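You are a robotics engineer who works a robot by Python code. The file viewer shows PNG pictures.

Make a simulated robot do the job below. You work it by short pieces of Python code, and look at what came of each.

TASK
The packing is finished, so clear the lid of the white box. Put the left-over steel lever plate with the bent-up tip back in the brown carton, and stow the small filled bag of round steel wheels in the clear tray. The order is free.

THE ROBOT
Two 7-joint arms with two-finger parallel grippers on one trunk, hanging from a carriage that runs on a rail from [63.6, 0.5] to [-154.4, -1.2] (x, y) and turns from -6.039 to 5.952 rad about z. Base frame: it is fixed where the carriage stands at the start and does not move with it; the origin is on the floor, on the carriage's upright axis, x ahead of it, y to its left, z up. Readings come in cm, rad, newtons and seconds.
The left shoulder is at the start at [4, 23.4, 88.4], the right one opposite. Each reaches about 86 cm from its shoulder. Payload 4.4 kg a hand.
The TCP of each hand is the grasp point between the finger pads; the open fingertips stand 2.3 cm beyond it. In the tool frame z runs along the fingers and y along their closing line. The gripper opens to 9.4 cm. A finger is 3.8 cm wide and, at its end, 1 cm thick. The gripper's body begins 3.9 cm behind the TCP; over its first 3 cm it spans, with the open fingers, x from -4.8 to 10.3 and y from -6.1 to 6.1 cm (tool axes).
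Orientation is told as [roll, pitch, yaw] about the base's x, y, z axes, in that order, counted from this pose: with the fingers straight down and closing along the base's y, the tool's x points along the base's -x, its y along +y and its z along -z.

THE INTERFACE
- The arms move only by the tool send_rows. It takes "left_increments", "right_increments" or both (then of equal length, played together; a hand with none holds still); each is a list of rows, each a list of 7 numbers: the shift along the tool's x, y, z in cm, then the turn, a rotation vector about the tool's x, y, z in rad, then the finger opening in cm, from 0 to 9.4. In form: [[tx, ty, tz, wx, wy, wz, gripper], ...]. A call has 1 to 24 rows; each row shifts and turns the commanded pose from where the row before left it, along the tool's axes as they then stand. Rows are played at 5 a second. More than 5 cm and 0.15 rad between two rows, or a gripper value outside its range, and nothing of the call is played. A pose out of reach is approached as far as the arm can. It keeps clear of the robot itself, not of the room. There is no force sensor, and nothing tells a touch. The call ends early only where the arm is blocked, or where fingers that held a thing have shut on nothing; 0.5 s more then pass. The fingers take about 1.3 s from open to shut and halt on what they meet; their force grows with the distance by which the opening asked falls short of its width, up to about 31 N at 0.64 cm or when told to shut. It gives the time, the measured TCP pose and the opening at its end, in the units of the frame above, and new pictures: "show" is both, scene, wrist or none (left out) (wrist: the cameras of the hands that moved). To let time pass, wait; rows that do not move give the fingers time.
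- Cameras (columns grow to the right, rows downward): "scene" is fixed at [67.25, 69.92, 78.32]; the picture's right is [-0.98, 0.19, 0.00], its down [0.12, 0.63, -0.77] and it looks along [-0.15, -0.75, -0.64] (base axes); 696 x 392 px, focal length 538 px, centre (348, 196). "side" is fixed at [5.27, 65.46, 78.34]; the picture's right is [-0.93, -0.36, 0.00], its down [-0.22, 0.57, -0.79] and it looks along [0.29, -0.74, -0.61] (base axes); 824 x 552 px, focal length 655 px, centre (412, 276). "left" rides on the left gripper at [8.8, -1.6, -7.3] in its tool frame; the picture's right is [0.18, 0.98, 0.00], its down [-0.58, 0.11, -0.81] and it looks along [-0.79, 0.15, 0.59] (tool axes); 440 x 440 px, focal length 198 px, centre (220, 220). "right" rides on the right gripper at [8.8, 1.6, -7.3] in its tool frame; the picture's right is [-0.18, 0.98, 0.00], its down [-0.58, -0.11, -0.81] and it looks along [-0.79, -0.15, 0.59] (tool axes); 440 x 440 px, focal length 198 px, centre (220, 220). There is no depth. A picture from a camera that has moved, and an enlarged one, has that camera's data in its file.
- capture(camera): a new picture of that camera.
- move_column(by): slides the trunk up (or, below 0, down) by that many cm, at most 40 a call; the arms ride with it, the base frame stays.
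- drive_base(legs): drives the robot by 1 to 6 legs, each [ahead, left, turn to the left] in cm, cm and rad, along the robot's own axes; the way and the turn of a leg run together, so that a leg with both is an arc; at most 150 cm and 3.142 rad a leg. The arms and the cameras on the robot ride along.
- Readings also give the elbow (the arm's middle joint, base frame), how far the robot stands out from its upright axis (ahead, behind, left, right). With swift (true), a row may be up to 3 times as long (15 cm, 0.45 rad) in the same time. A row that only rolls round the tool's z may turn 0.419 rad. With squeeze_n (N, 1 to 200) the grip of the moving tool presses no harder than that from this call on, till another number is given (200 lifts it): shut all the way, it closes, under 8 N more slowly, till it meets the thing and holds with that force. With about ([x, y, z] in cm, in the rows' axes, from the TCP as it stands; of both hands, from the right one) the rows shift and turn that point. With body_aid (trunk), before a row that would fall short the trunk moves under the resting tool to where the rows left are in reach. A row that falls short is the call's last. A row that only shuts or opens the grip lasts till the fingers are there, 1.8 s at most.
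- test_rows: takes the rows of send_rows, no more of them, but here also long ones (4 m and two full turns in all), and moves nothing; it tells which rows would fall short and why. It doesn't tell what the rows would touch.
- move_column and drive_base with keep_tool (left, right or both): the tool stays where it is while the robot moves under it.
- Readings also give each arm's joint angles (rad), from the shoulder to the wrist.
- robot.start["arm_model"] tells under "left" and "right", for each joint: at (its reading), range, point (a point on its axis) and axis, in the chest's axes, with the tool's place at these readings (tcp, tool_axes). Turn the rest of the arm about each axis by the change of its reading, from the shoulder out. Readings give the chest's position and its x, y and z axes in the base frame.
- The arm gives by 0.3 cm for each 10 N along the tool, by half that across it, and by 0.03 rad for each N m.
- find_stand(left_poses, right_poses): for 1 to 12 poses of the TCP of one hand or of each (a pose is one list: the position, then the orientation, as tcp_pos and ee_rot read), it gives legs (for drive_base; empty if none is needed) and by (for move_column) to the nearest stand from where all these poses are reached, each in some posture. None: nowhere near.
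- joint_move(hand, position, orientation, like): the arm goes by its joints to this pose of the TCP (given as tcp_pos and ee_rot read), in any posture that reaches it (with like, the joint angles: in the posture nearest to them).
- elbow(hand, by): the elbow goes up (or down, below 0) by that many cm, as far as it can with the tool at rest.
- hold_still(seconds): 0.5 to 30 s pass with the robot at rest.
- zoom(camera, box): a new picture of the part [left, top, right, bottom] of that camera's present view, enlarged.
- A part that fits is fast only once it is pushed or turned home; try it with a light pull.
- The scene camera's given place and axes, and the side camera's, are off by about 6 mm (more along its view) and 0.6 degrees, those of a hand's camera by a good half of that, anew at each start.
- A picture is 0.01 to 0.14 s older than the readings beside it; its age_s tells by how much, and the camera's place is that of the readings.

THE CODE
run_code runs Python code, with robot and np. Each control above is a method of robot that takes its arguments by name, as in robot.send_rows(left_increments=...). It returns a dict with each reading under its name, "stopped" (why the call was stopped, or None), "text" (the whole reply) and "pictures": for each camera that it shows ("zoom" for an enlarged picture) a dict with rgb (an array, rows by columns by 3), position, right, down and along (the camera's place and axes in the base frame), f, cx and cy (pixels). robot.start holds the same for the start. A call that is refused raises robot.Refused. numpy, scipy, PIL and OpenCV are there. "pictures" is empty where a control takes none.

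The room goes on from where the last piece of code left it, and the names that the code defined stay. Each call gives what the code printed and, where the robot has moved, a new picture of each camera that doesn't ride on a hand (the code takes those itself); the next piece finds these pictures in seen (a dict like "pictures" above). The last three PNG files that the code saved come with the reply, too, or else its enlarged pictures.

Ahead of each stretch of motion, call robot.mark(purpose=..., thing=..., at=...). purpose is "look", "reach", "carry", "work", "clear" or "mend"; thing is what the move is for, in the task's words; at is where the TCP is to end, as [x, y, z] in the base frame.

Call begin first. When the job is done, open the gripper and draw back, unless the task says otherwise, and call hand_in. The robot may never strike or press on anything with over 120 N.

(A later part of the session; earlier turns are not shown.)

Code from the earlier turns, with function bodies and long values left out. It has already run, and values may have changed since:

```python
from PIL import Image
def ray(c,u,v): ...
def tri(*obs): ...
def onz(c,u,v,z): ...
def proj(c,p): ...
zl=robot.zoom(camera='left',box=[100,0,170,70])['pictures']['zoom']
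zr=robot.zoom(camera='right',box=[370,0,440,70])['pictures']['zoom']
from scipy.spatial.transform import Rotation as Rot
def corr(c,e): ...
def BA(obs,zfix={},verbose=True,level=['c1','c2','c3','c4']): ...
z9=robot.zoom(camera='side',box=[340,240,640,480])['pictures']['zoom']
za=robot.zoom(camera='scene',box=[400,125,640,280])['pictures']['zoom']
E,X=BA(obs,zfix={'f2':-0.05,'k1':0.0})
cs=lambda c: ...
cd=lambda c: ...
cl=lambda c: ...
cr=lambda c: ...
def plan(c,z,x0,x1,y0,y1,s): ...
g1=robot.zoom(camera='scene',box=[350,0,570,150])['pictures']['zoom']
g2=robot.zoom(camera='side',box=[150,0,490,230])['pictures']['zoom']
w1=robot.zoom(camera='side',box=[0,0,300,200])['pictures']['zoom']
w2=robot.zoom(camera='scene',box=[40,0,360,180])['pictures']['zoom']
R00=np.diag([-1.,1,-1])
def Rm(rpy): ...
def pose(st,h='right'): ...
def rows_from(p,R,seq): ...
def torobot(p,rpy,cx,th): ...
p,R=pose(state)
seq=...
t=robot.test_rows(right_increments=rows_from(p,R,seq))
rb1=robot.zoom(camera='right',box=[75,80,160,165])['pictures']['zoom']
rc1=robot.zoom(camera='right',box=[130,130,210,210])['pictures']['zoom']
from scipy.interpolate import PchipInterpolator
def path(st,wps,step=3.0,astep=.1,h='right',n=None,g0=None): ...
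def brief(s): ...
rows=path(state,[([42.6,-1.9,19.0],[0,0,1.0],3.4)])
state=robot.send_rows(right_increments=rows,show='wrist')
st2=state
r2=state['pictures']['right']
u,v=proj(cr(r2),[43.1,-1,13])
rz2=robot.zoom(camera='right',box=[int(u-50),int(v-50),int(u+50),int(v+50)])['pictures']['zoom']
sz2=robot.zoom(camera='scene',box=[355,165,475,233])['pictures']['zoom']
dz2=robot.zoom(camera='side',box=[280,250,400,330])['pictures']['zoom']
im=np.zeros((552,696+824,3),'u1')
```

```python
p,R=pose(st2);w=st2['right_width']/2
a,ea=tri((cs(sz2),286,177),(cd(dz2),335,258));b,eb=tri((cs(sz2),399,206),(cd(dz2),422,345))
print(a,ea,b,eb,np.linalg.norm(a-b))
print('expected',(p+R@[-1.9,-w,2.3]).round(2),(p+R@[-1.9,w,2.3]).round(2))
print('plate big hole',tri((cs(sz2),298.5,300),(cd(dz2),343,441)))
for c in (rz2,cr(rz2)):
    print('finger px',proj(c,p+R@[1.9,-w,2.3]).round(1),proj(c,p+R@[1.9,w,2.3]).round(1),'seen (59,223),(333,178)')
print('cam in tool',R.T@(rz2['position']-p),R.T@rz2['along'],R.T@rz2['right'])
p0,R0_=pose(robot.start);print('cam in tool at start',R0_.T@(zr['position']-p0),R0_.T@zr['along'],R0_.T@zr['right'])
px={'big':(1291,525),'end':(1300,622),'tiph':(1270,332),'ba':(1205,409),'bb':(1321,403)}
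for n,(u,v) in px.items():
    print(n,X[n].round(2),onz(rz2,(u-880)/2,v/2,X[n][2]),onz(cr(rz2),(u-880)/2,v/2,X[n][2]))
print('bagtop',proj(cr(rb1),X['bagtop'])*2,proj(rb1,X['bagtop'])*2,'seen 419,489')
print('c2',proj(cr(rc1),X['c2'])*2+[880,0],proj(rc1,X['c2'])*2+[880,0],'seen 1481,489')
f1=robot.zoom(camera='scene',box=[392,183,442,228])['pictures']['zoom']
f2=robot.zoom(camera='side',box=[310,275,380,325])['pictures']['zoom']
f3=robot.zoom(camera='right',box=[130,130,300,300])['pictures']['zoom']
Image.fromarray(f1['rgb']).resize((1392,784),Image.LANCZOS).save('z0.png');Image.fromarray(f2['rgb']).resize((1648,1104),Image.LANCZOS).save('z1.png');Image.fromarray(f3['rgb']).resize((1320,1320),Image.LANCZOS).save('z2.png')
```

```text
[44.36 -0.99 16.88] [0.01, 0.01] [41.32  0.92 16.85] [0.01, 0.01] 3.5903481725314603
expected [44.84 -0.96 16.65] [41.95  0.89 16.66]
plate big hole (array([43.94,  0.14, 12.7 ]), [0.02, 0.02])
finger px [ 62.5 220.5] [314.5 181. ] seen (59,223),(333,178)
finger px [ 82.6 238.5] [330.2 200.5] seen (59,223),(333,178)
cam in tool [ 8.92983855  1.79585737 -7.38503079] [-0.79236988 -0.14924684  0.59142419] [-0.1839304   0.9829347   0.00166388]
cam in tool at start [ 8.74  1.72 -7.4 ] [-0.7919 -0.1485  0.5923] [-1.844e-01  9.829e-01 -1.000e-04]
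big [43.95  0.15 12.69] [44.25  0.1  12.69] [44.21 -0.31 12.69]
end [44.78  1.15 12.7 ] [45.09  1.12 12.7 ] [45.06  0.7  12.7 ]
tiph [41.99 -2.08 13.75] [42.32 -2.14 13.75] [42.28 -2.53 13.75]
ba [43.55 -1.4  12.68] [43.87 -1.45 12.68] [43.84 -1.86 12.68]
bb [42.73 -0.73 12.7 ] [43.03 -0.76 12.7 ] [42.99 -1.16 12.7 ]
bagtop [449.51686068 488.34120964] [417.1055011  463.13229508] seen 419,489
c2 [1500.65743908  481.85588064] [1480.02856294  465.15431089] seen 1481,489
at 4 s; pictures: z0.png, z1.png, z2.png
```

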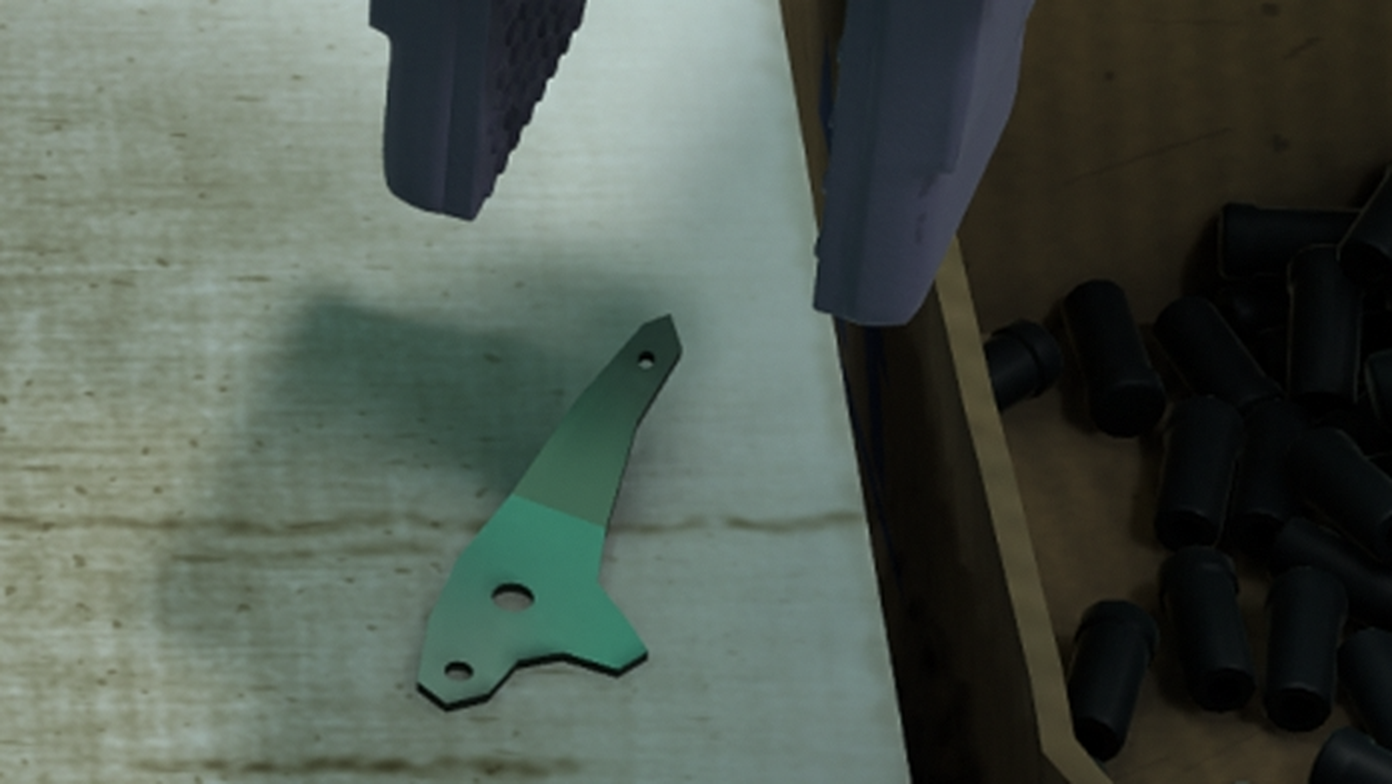

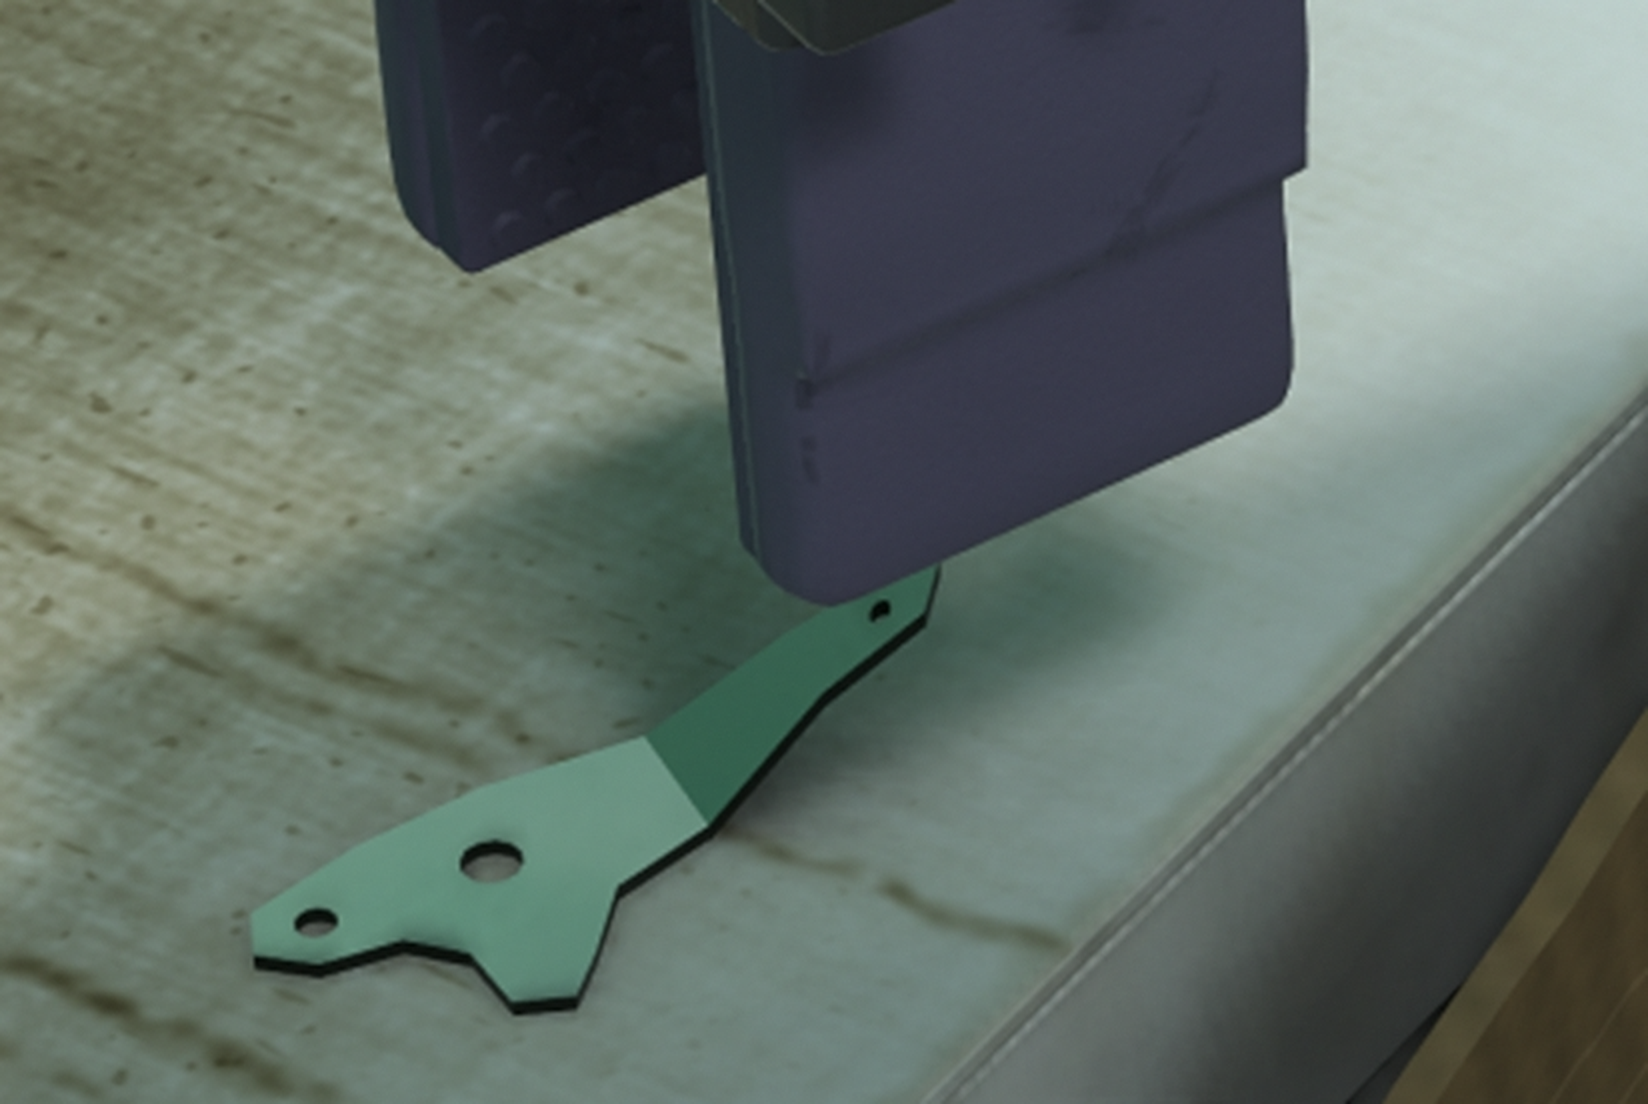

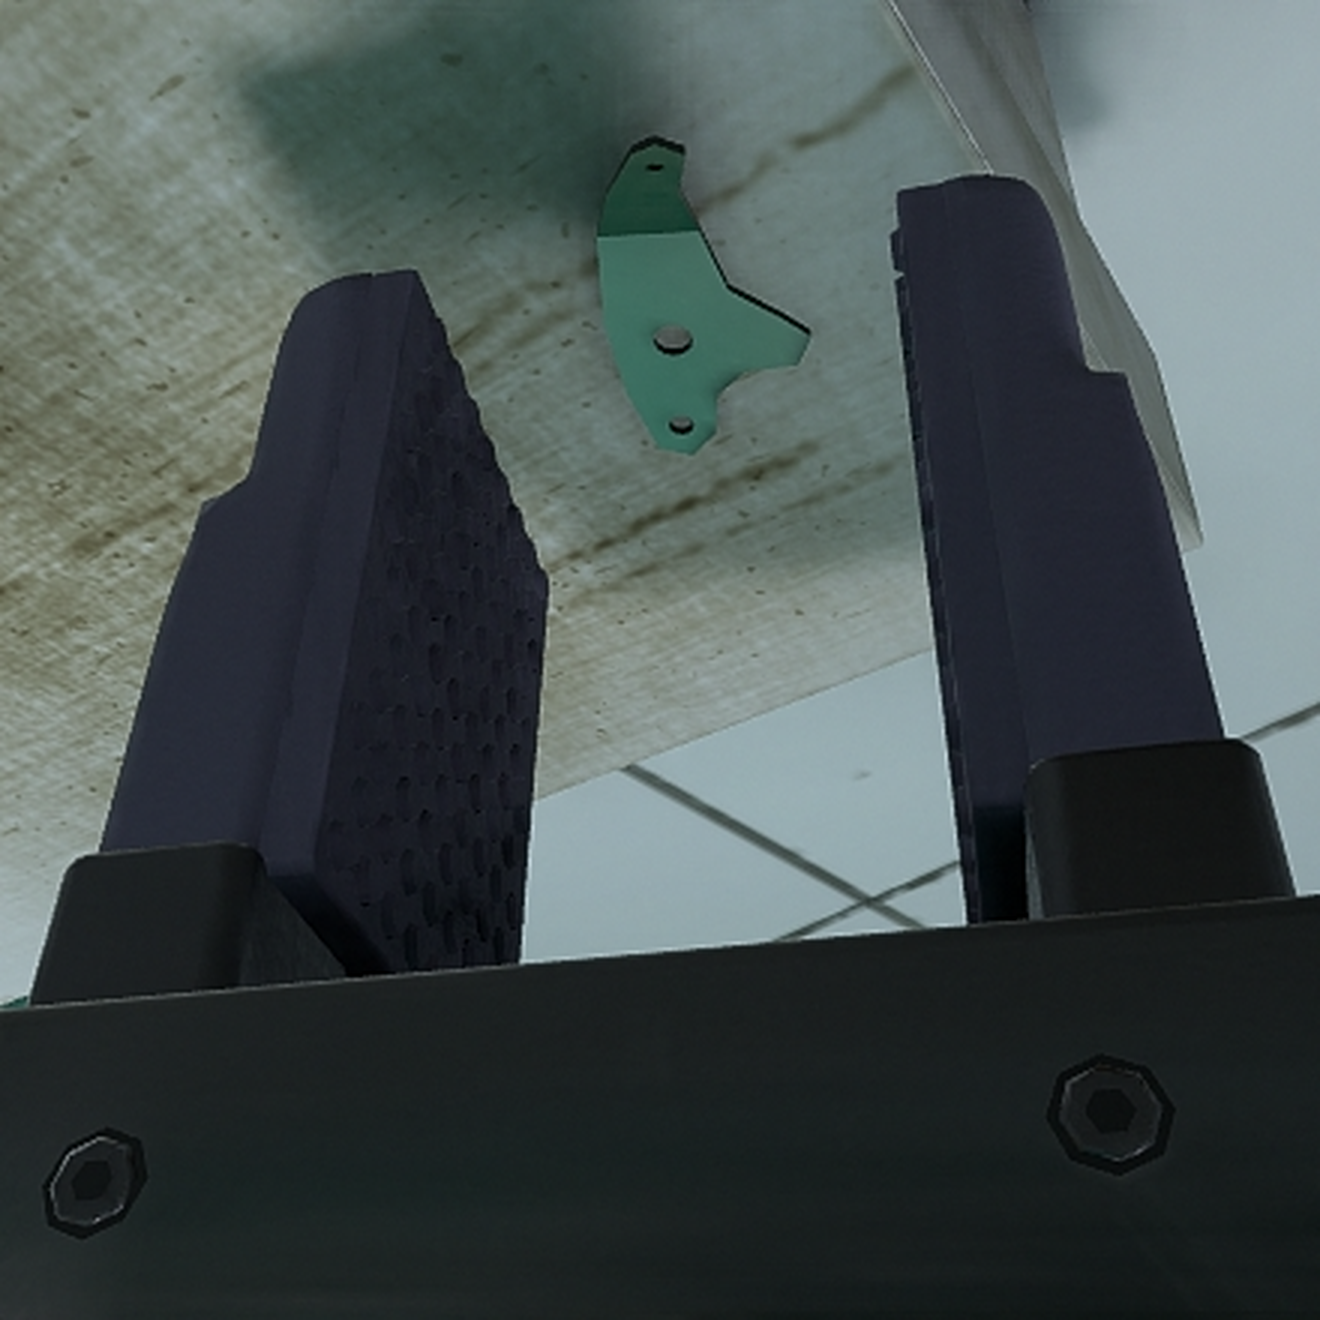

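```python
a,ea=tri((cs(f1),474/2,220/2),(cd(f2),470/2,273/2));b,eb=tri((cs(f1),813/2,308/2),(cd(f2),741/2,546/2));print(a,ea,b,eb)
mid=(a+b)/2
want=(X['ba']+X['bb'])/2+0.65*np.array([np.cos(1.),np.sin(1.),0]);want[2]=12.73
d=want-mid;print(d)
p=np.array(state['right_tcp_pos']);rot=state['right_ee_rot']
rows=path(state,[(p+[d[0]*.8,d[1]*.8,d[2]*.5],rot,2.9),(p+d,rot,2.6)],step=1.1)
state=robot.send_rows(right_increments=rows,show='wrist');brief(state)
st3=state
def look3(sb,db,rb):
    global f1,f2,f3
    f1=robot.zoom(camera='scene',box=sb)['pictures']['zoom']
    f2=robot.zoom(camera='side',box=db)['pictures']['zoom']
    f3=robot.zoom(camera='right',box=rb)['pictures']['zoom']
    Image.fromarray(f1['rgb']).resize((1392,784),Image.LANCZOS).save('z0.png');Image.fromarray(f2['rgb']).save('z1.png');Image.fromarray(f3['rgb']).resize((880,880),Image.LANCZOS).save('z2.png')
look3([385,188,435,233],[305,280,375,330],[150,150,290,290])
```

```text
[44.34 -1.02 16.87] [0.01, 0.01] [41.35  0.93 16.89] [0.0, 0.0]
[ 0.64499526 -0.468817   -4.15      ]
rows 5 max step 1.08 0.0
{'stopped': None, 't': 6.2, 'right_tcp_pos': [43.13, -2.3, 14.81], 'right_ee_rot': [-0.002, -0.001, 0.999], 'right_width': 2.5, 'right_elbow': [27.18, -20.98, 52.72], 'right_joint angles': [0.133, 0.286, -0.59, 0.944, 0.387, -0.935, -0.086], 'chest position': [-0.01, 0.03, 88.49]}
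at 6 s; pictures: scene, side, z0.png, z1.png, z2.png
```

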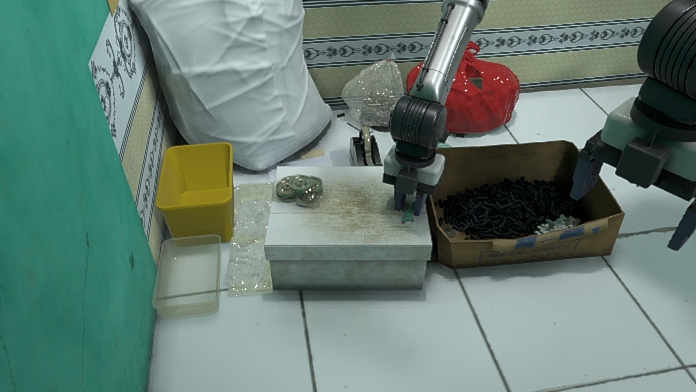

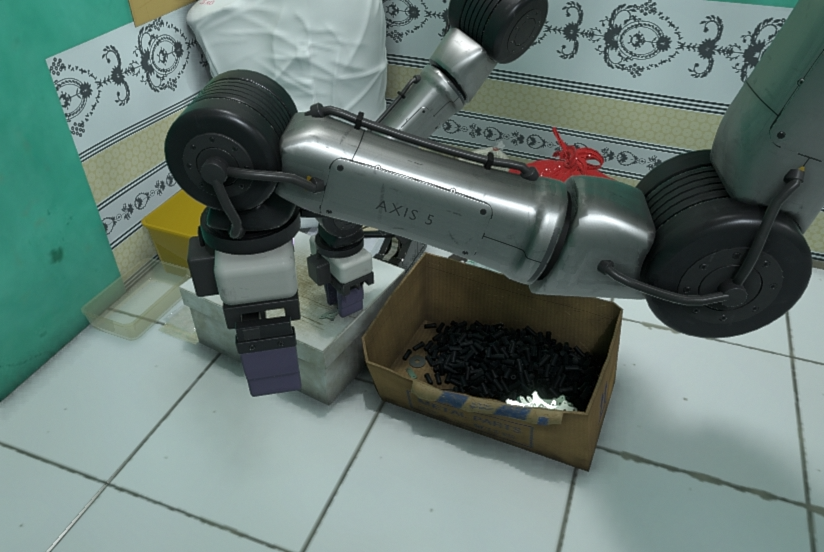

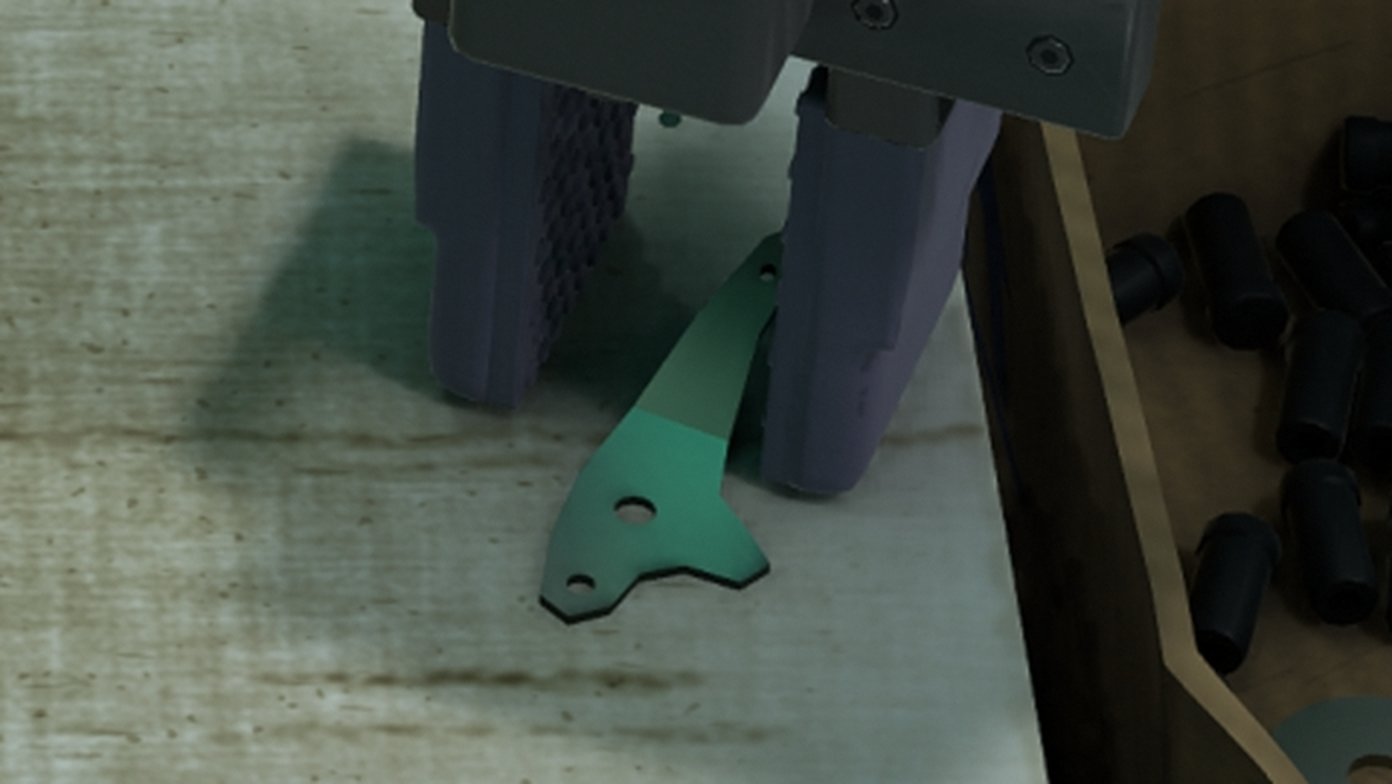

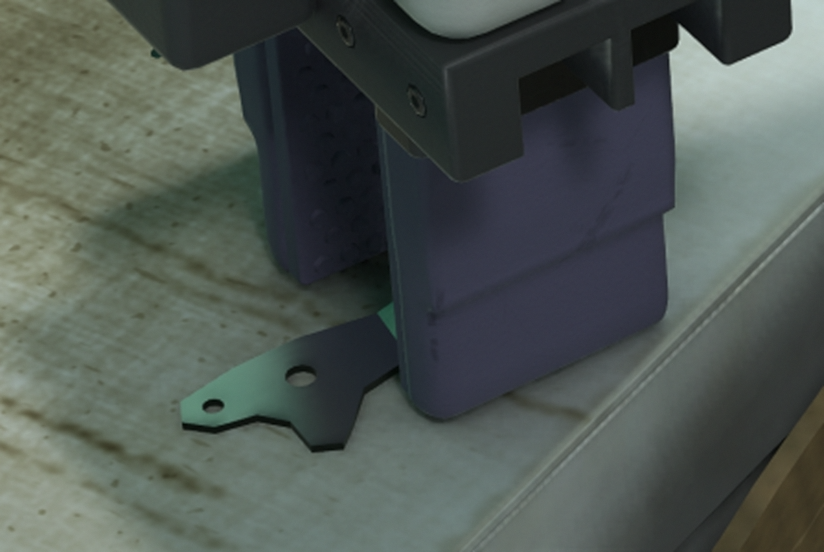

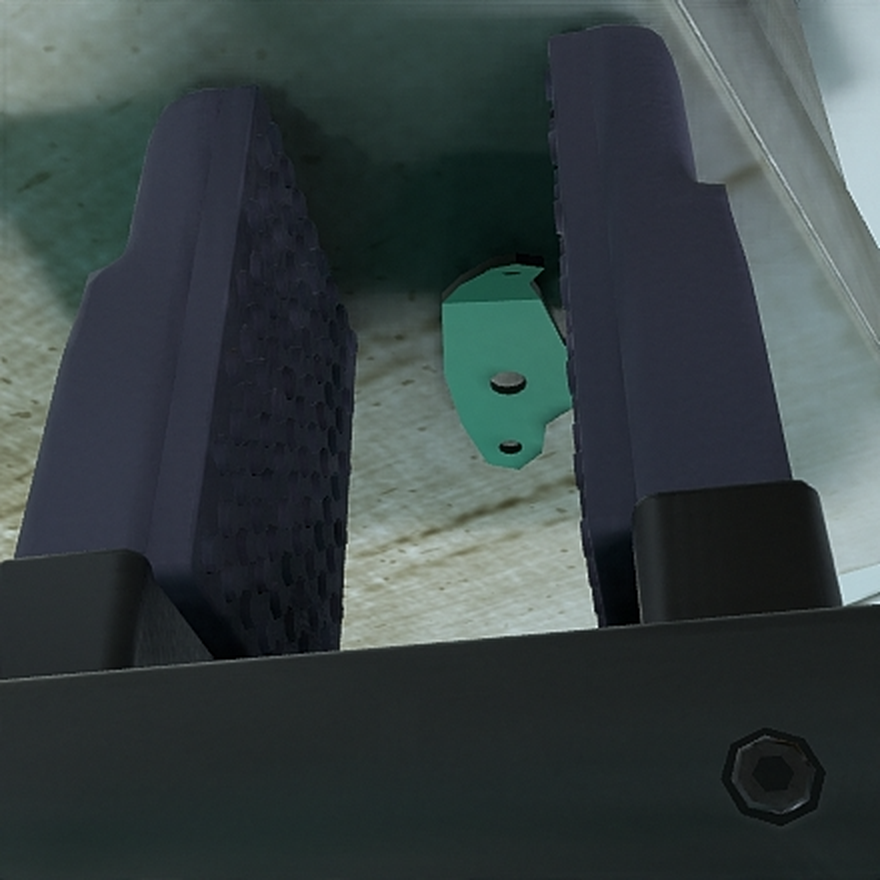

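```python
a,ea=tri((cs(f1),516/2,408/2),(cd(f2),303,284));b,eb=tri((cs(f1),761/2,480/2),(cd(f2),401,386));print(a,ea,b,eb,(a+b)/2)
robot.mark(purpose='reach',thing='steel lever plate',at=[42.9,-2.1,14.8])
state=robot.send_rows(right_increments=[[0,0.2,0,0,0,0,1.9],[0,0,0,0,0,0,0],[0,0,0,0,0,0,0]],squeeze_n=15);brief(state)
if state['right_width']>0.4:
    robot.mark(purpose='carry',thing='steel lever plate',at=[14,-3,10])
    state=robot.send_rows(right_increments=[[0,0,-z,0,0,0,0] for z in(.6,1.2,1.2)]);brief(state)
look3([385,178,435,223],[305,268,375,318],[150,150,290,290])
```

```text
[44.77 -1.55 12.73] [0.0, 0.0] [42.53 -0.07 12.72] [0.02, 0.02] [43.65  -0.81  12.725]
{'stopped': 'stopped in row 3 (right hand): the held thing left the tool; the commanded pose is now the measured one', 't': 8.1, 'right_tcp_pos': [43.01, -2.05, 15.08], 'right_ee_rot': [0.0, -0.001, 1.001], 'right_width': 0.02, 'right_elbow': [26.94, -20.98, 52.53], 'right_joint angles': [0.127, 0.288, -0.592, 0.967, 0.382, -0.948, -0.075], 'chest position': [0.0, 0.02, 88.49]}
at 8 s; pictures: scene, side, z0.png, z1.png, z2.png
```

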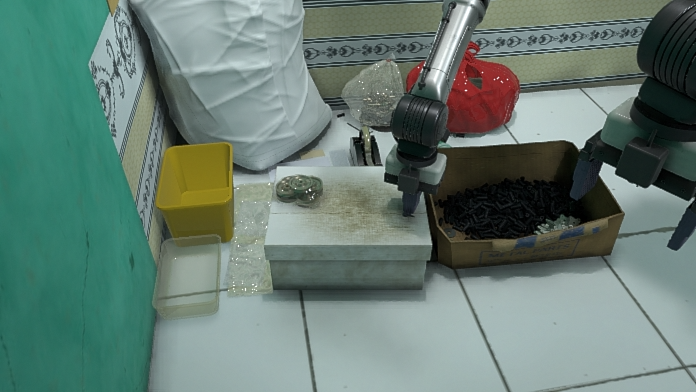

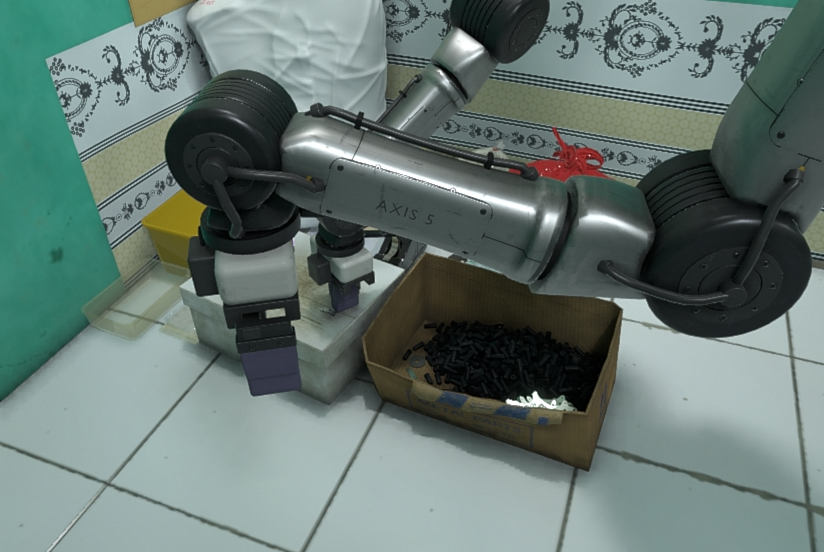

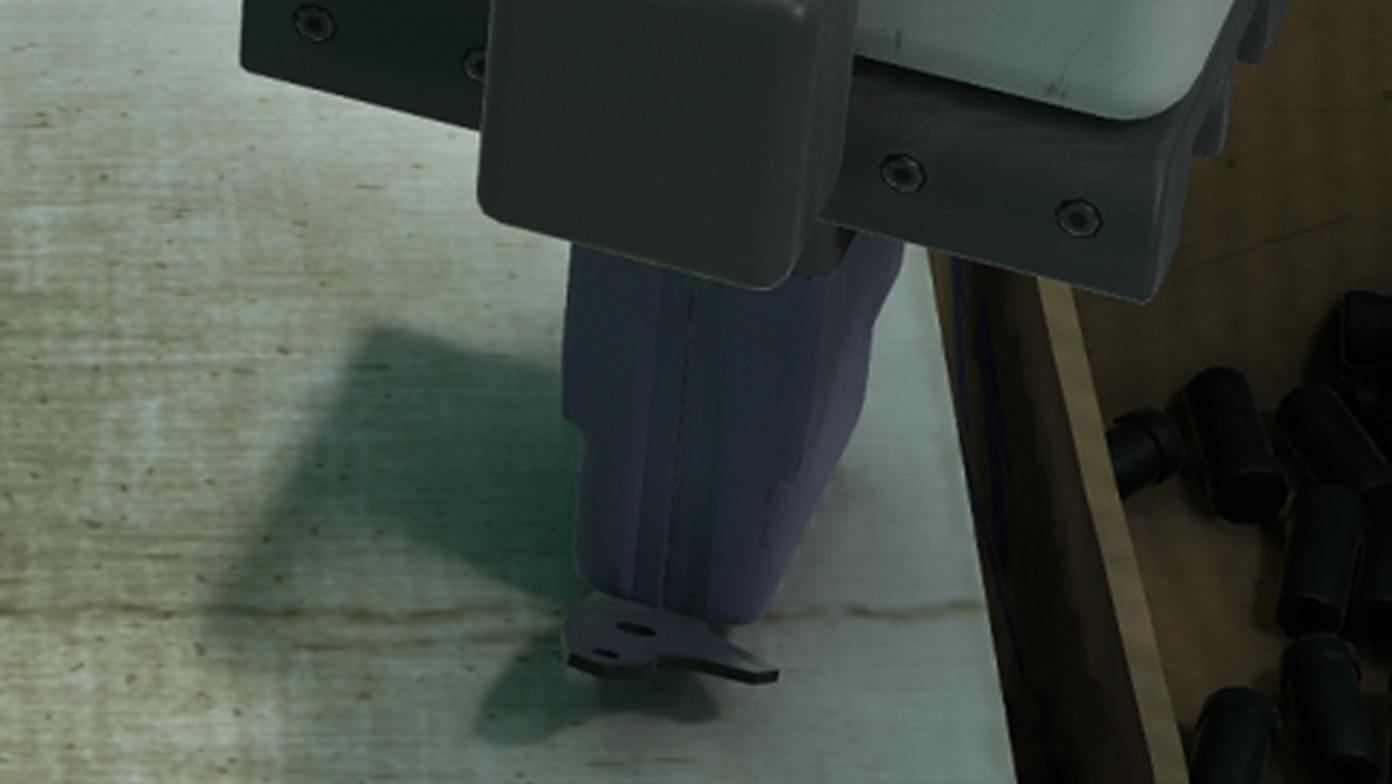

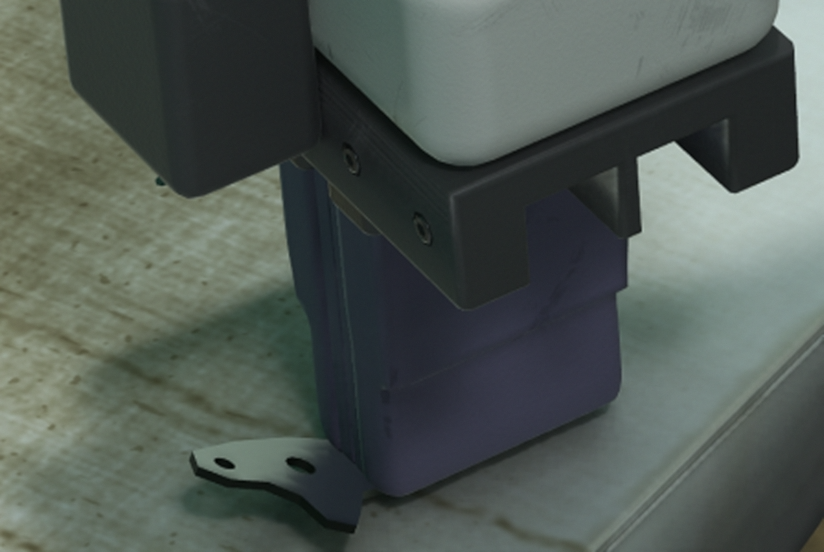

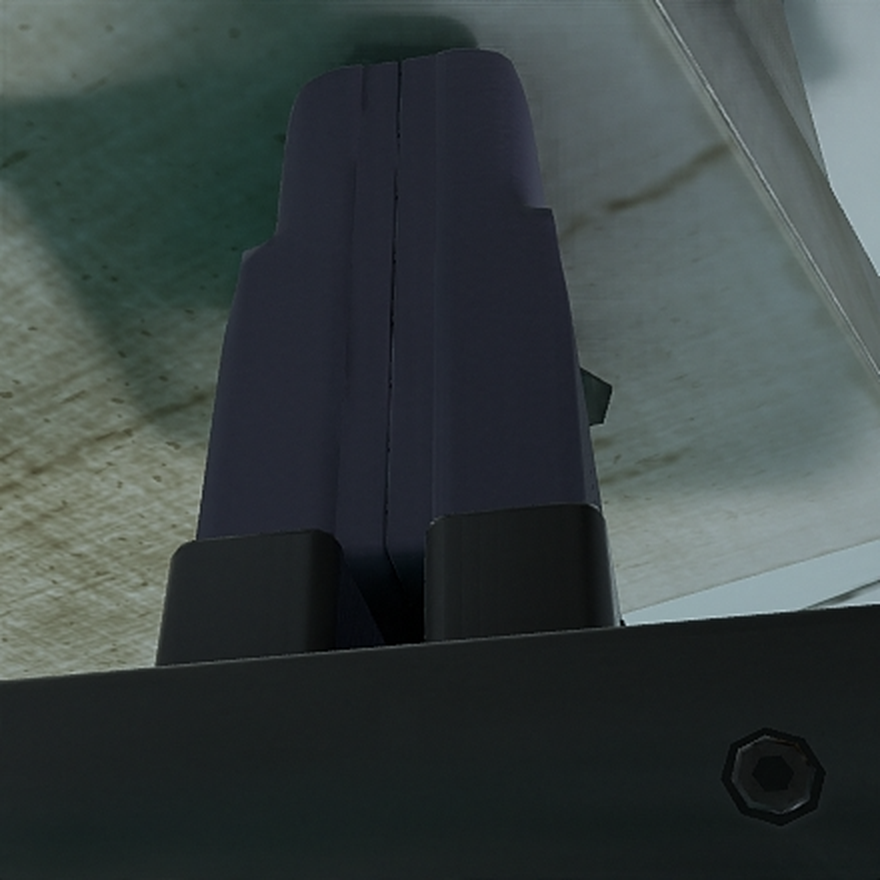

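```python
robot.mark(purpose='mend',thing='steel lever plate',at=[42.2,-3.3,14.9])
state=robot.send_rows(right_increments=[[0,0,0,0,0,0,1.3],[0,0,0,0,0,0,2.4]]);brief(state)
look3([385,188,435,233],[305,280,375,330],[150,150,290,290])
o=(X['ba']+X['bb'])/2;e2=X['bb']-X['ba'];e2[2]=0;e2/=np.linalg.norm(e2);e1=X['tiph']-o;e1-=e2*(e1@e2);e1/=np.linalg.norm(e1);nn=np.cross(e1,e2)
print('bend angle',np.degrees(np.arcsin(e1[2])))
for u,v in [(384,359),(293,251),(215,148),(207,109),(252,109),(328,193),(438,271)]:
    oo,dd=ray(cl(zl),u/2,v/2);q=oo+dd*((o-oo)@nn)/(dd@nn);print((u,v),q.round(2),round((q-o)@e1,2),round((q-o)@e2,2))
```

```text
{'stopped': None, 't': 9.0, 'right_tcp_pos': [42.9, -2.09, 15.01], 'right_ee_rot': [0.0, -0.001, 1.001], 'right_width': 2.43, 'right_elbow': [26.94, -20.98, 52.53], 'right_joint angles': [0.127, 0.286, -0.592, 0.962, 0.382, -0.942, -0.079], 'chest position': [0.0, 0.04, 88.49]}
bend angle 34.960837372913986
(384, 359) [43.55 -1.39 12.69] 0.0 -0.53
(293, 251) [42.71 -1.98 13.37] 1.2 -0.25
(215, 148) [41.97 -2.41 13.94] 2.18 0.05
(207, 109) [41.68 -2.39 14.06] 2.39 0.29
(252, 109) [41.63 -2.02 13.87] 2.07 0.57
(328, 193) [42.2  -1.55 13.36] 1.18 0.42
(438, 271) [42.73 -0.72 12.68] -0.01 0.53
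at 9 s; pictures: scene, side, z0.png, z1.png, z2.png
```

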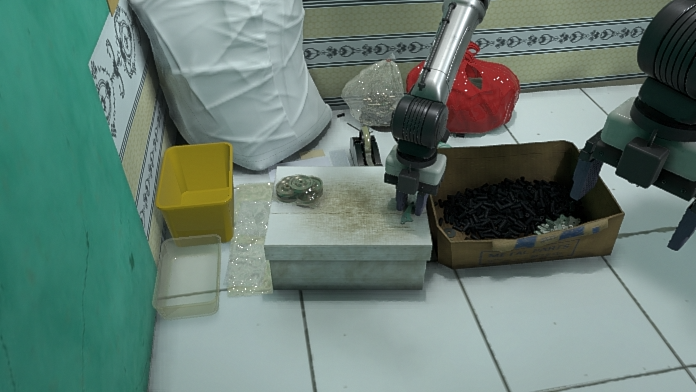

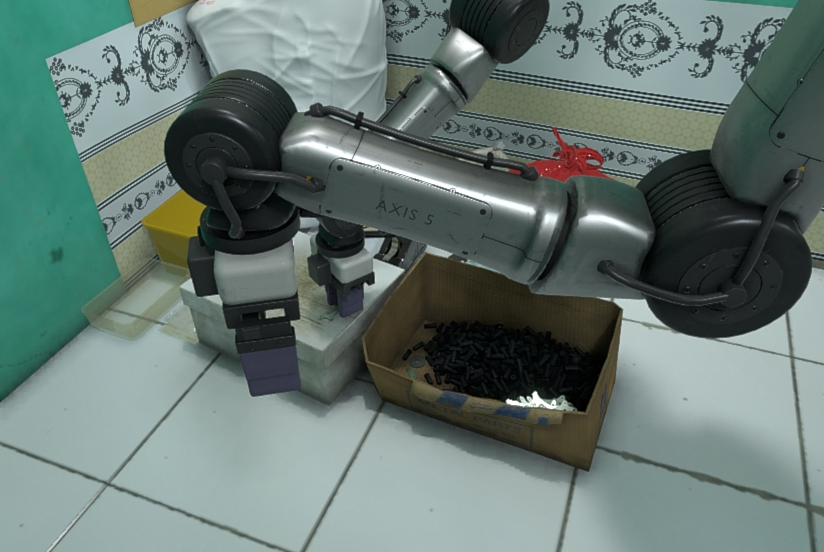

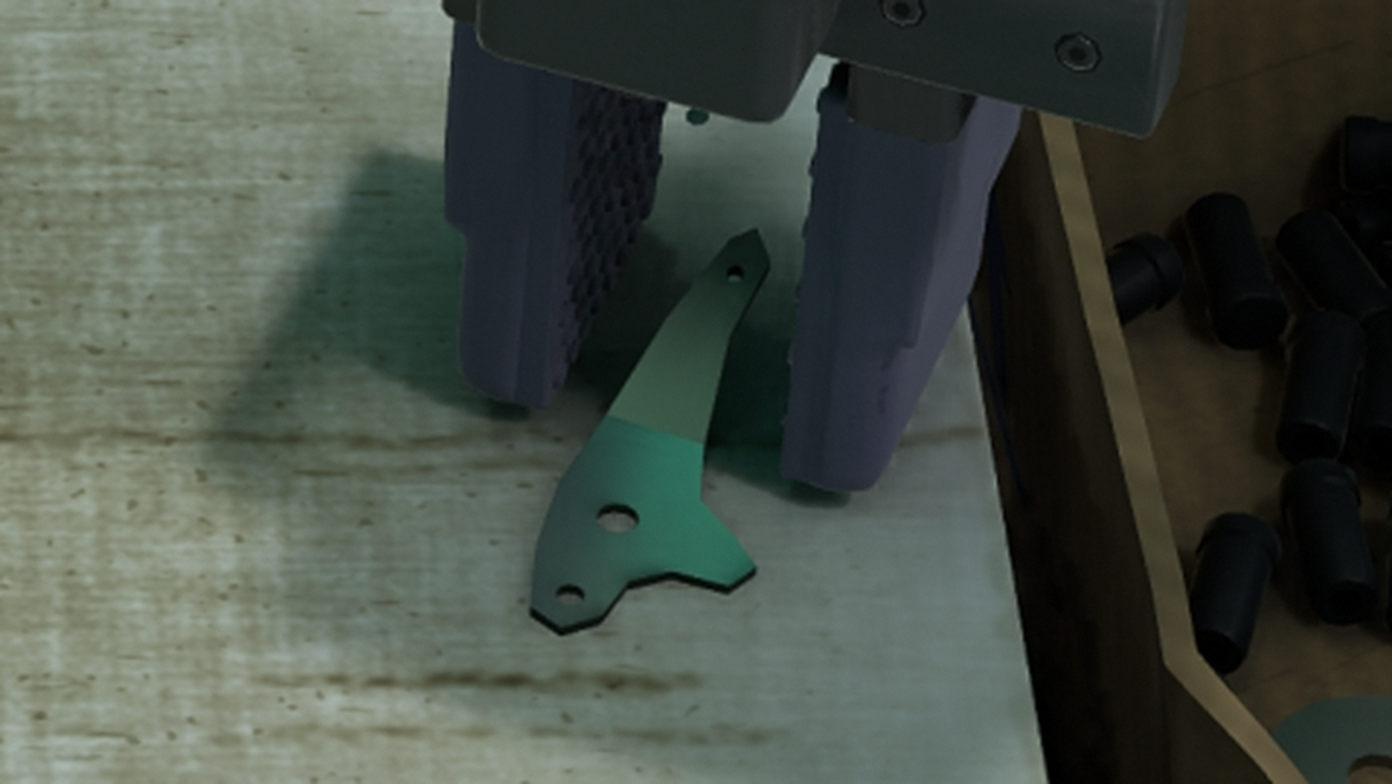

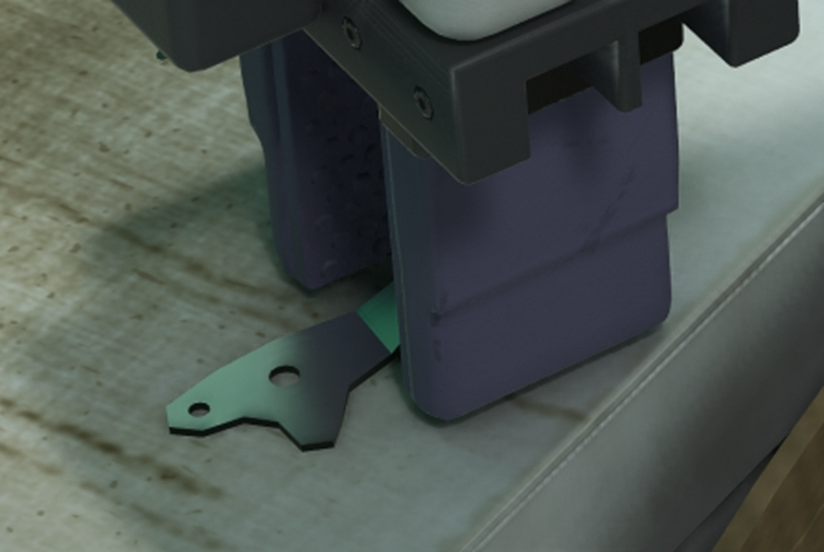

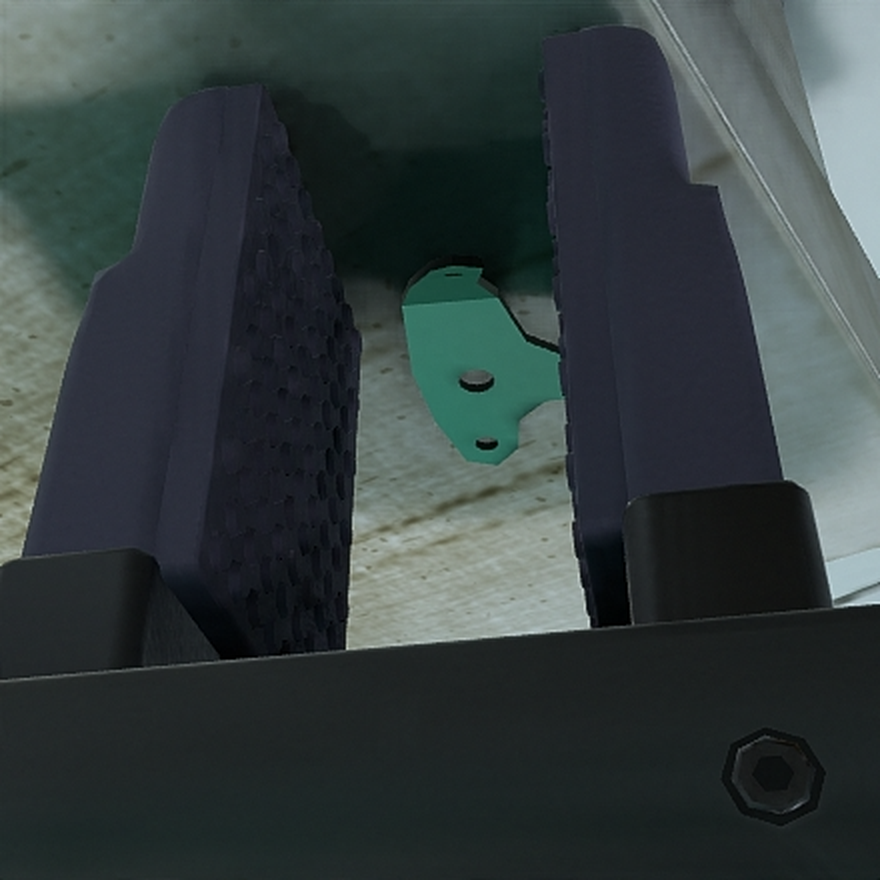

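```python
a,ea=tri((cs(f1),546/2,408/2),(cd(f2),309,290));b,eb=tri((cs(f1),782/2,477/2),(cd(f2),403,389));mid=(a+b)/2;print(a,ea,b,eb,mid)
ba,e1_=tri((cs(f1),609/2,415/2),(cd(f2),357,311));bb,e2_=tri((cs(f1),703/2,444/2),(cd(f2),391,353));bm=(ba+bb)/2;print(ba,e1_,bb,e2_)
th=onz(cs(f1),736/2,273/2,13.75);print(th)
ax=(bm-th)*[1,1,0];print(np.linalg.norm(ax),np.arctan2(ax[1],ax[0]));ax/=np.linalg.norm(ax)
want=bm-0.85*ax;want[2]=12.73
d=want-mid;p,R=pose(state);dt=R.T@d;print(d,dt)
assert np.linalg.norm(d)<2
robot.mark(purpose='mend',thing='steel lever plate',at=[float(x) for x in (p+d).round(1)])
rows=[[*(dt*k),0,0,0,g] for k,g in((.5,2.1),(.5,1.8))]
state=robot.send_rows(right_increments=[[float(x) for x in r] for r in rows],squeeze_n=5);brief(state)
state=robot.send_rows(right_increments=[[0,0,0,0,0,0,0]]*2,squeeze_n=5);brief(state)
look3([385,188,435,233],[305,280,375,330],[150,150,290,290])
```

```text
[44.52 -1.28 12.92] [0.01, 0.01] [42.38  0.15 12.91] [0.01, 0.01] [43.45  -0.565 12.915]
[43.82 -1.32 12.7 ] [0.01, 0.01] [42.98 -0.68 12.72] [0.0, 0.0]
[42.32 -2.12 13.75]
1.5558920271021368 0.8035779784704274
[-0.64001523 -1.04686765 -0.185     ] [ 1.2269213  -0.02584403  0.18377317]
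{'stopped': None, 't': 10.1, 'right_tcp_pos': [42.26, -3.1, 15.0], 'right_ee_rot': [0.0, -0.001, 1.001], 'right_width': 1.79, 'right_elbow': [26.42, -22.1, 52.49], 'right_joint angles': [0.103, 0.3, -0.588, 0.983, 0.382, -0.937, -0.075], 'chest position': [-0.11, -0.11, 88.39]}
{'stopped': None, 't': 11.6, 'right_tcp_pos': [42.24, -3.14, 15.0], 'right_ee_rot': [0.0, -0.001, 1.001], 'right_width': 0.73, 'right_elbow': [26.42, -22.1, 52.49], 'right_joint angles': [0.103, 0.3, -0.588, 0.983, 0.382, -0.935, -0.075], 'chest position': [-0.13, -0.14, 88.39]}
at 12 s; pictures: scene, side, z0.png, z1.png, z2.png
```

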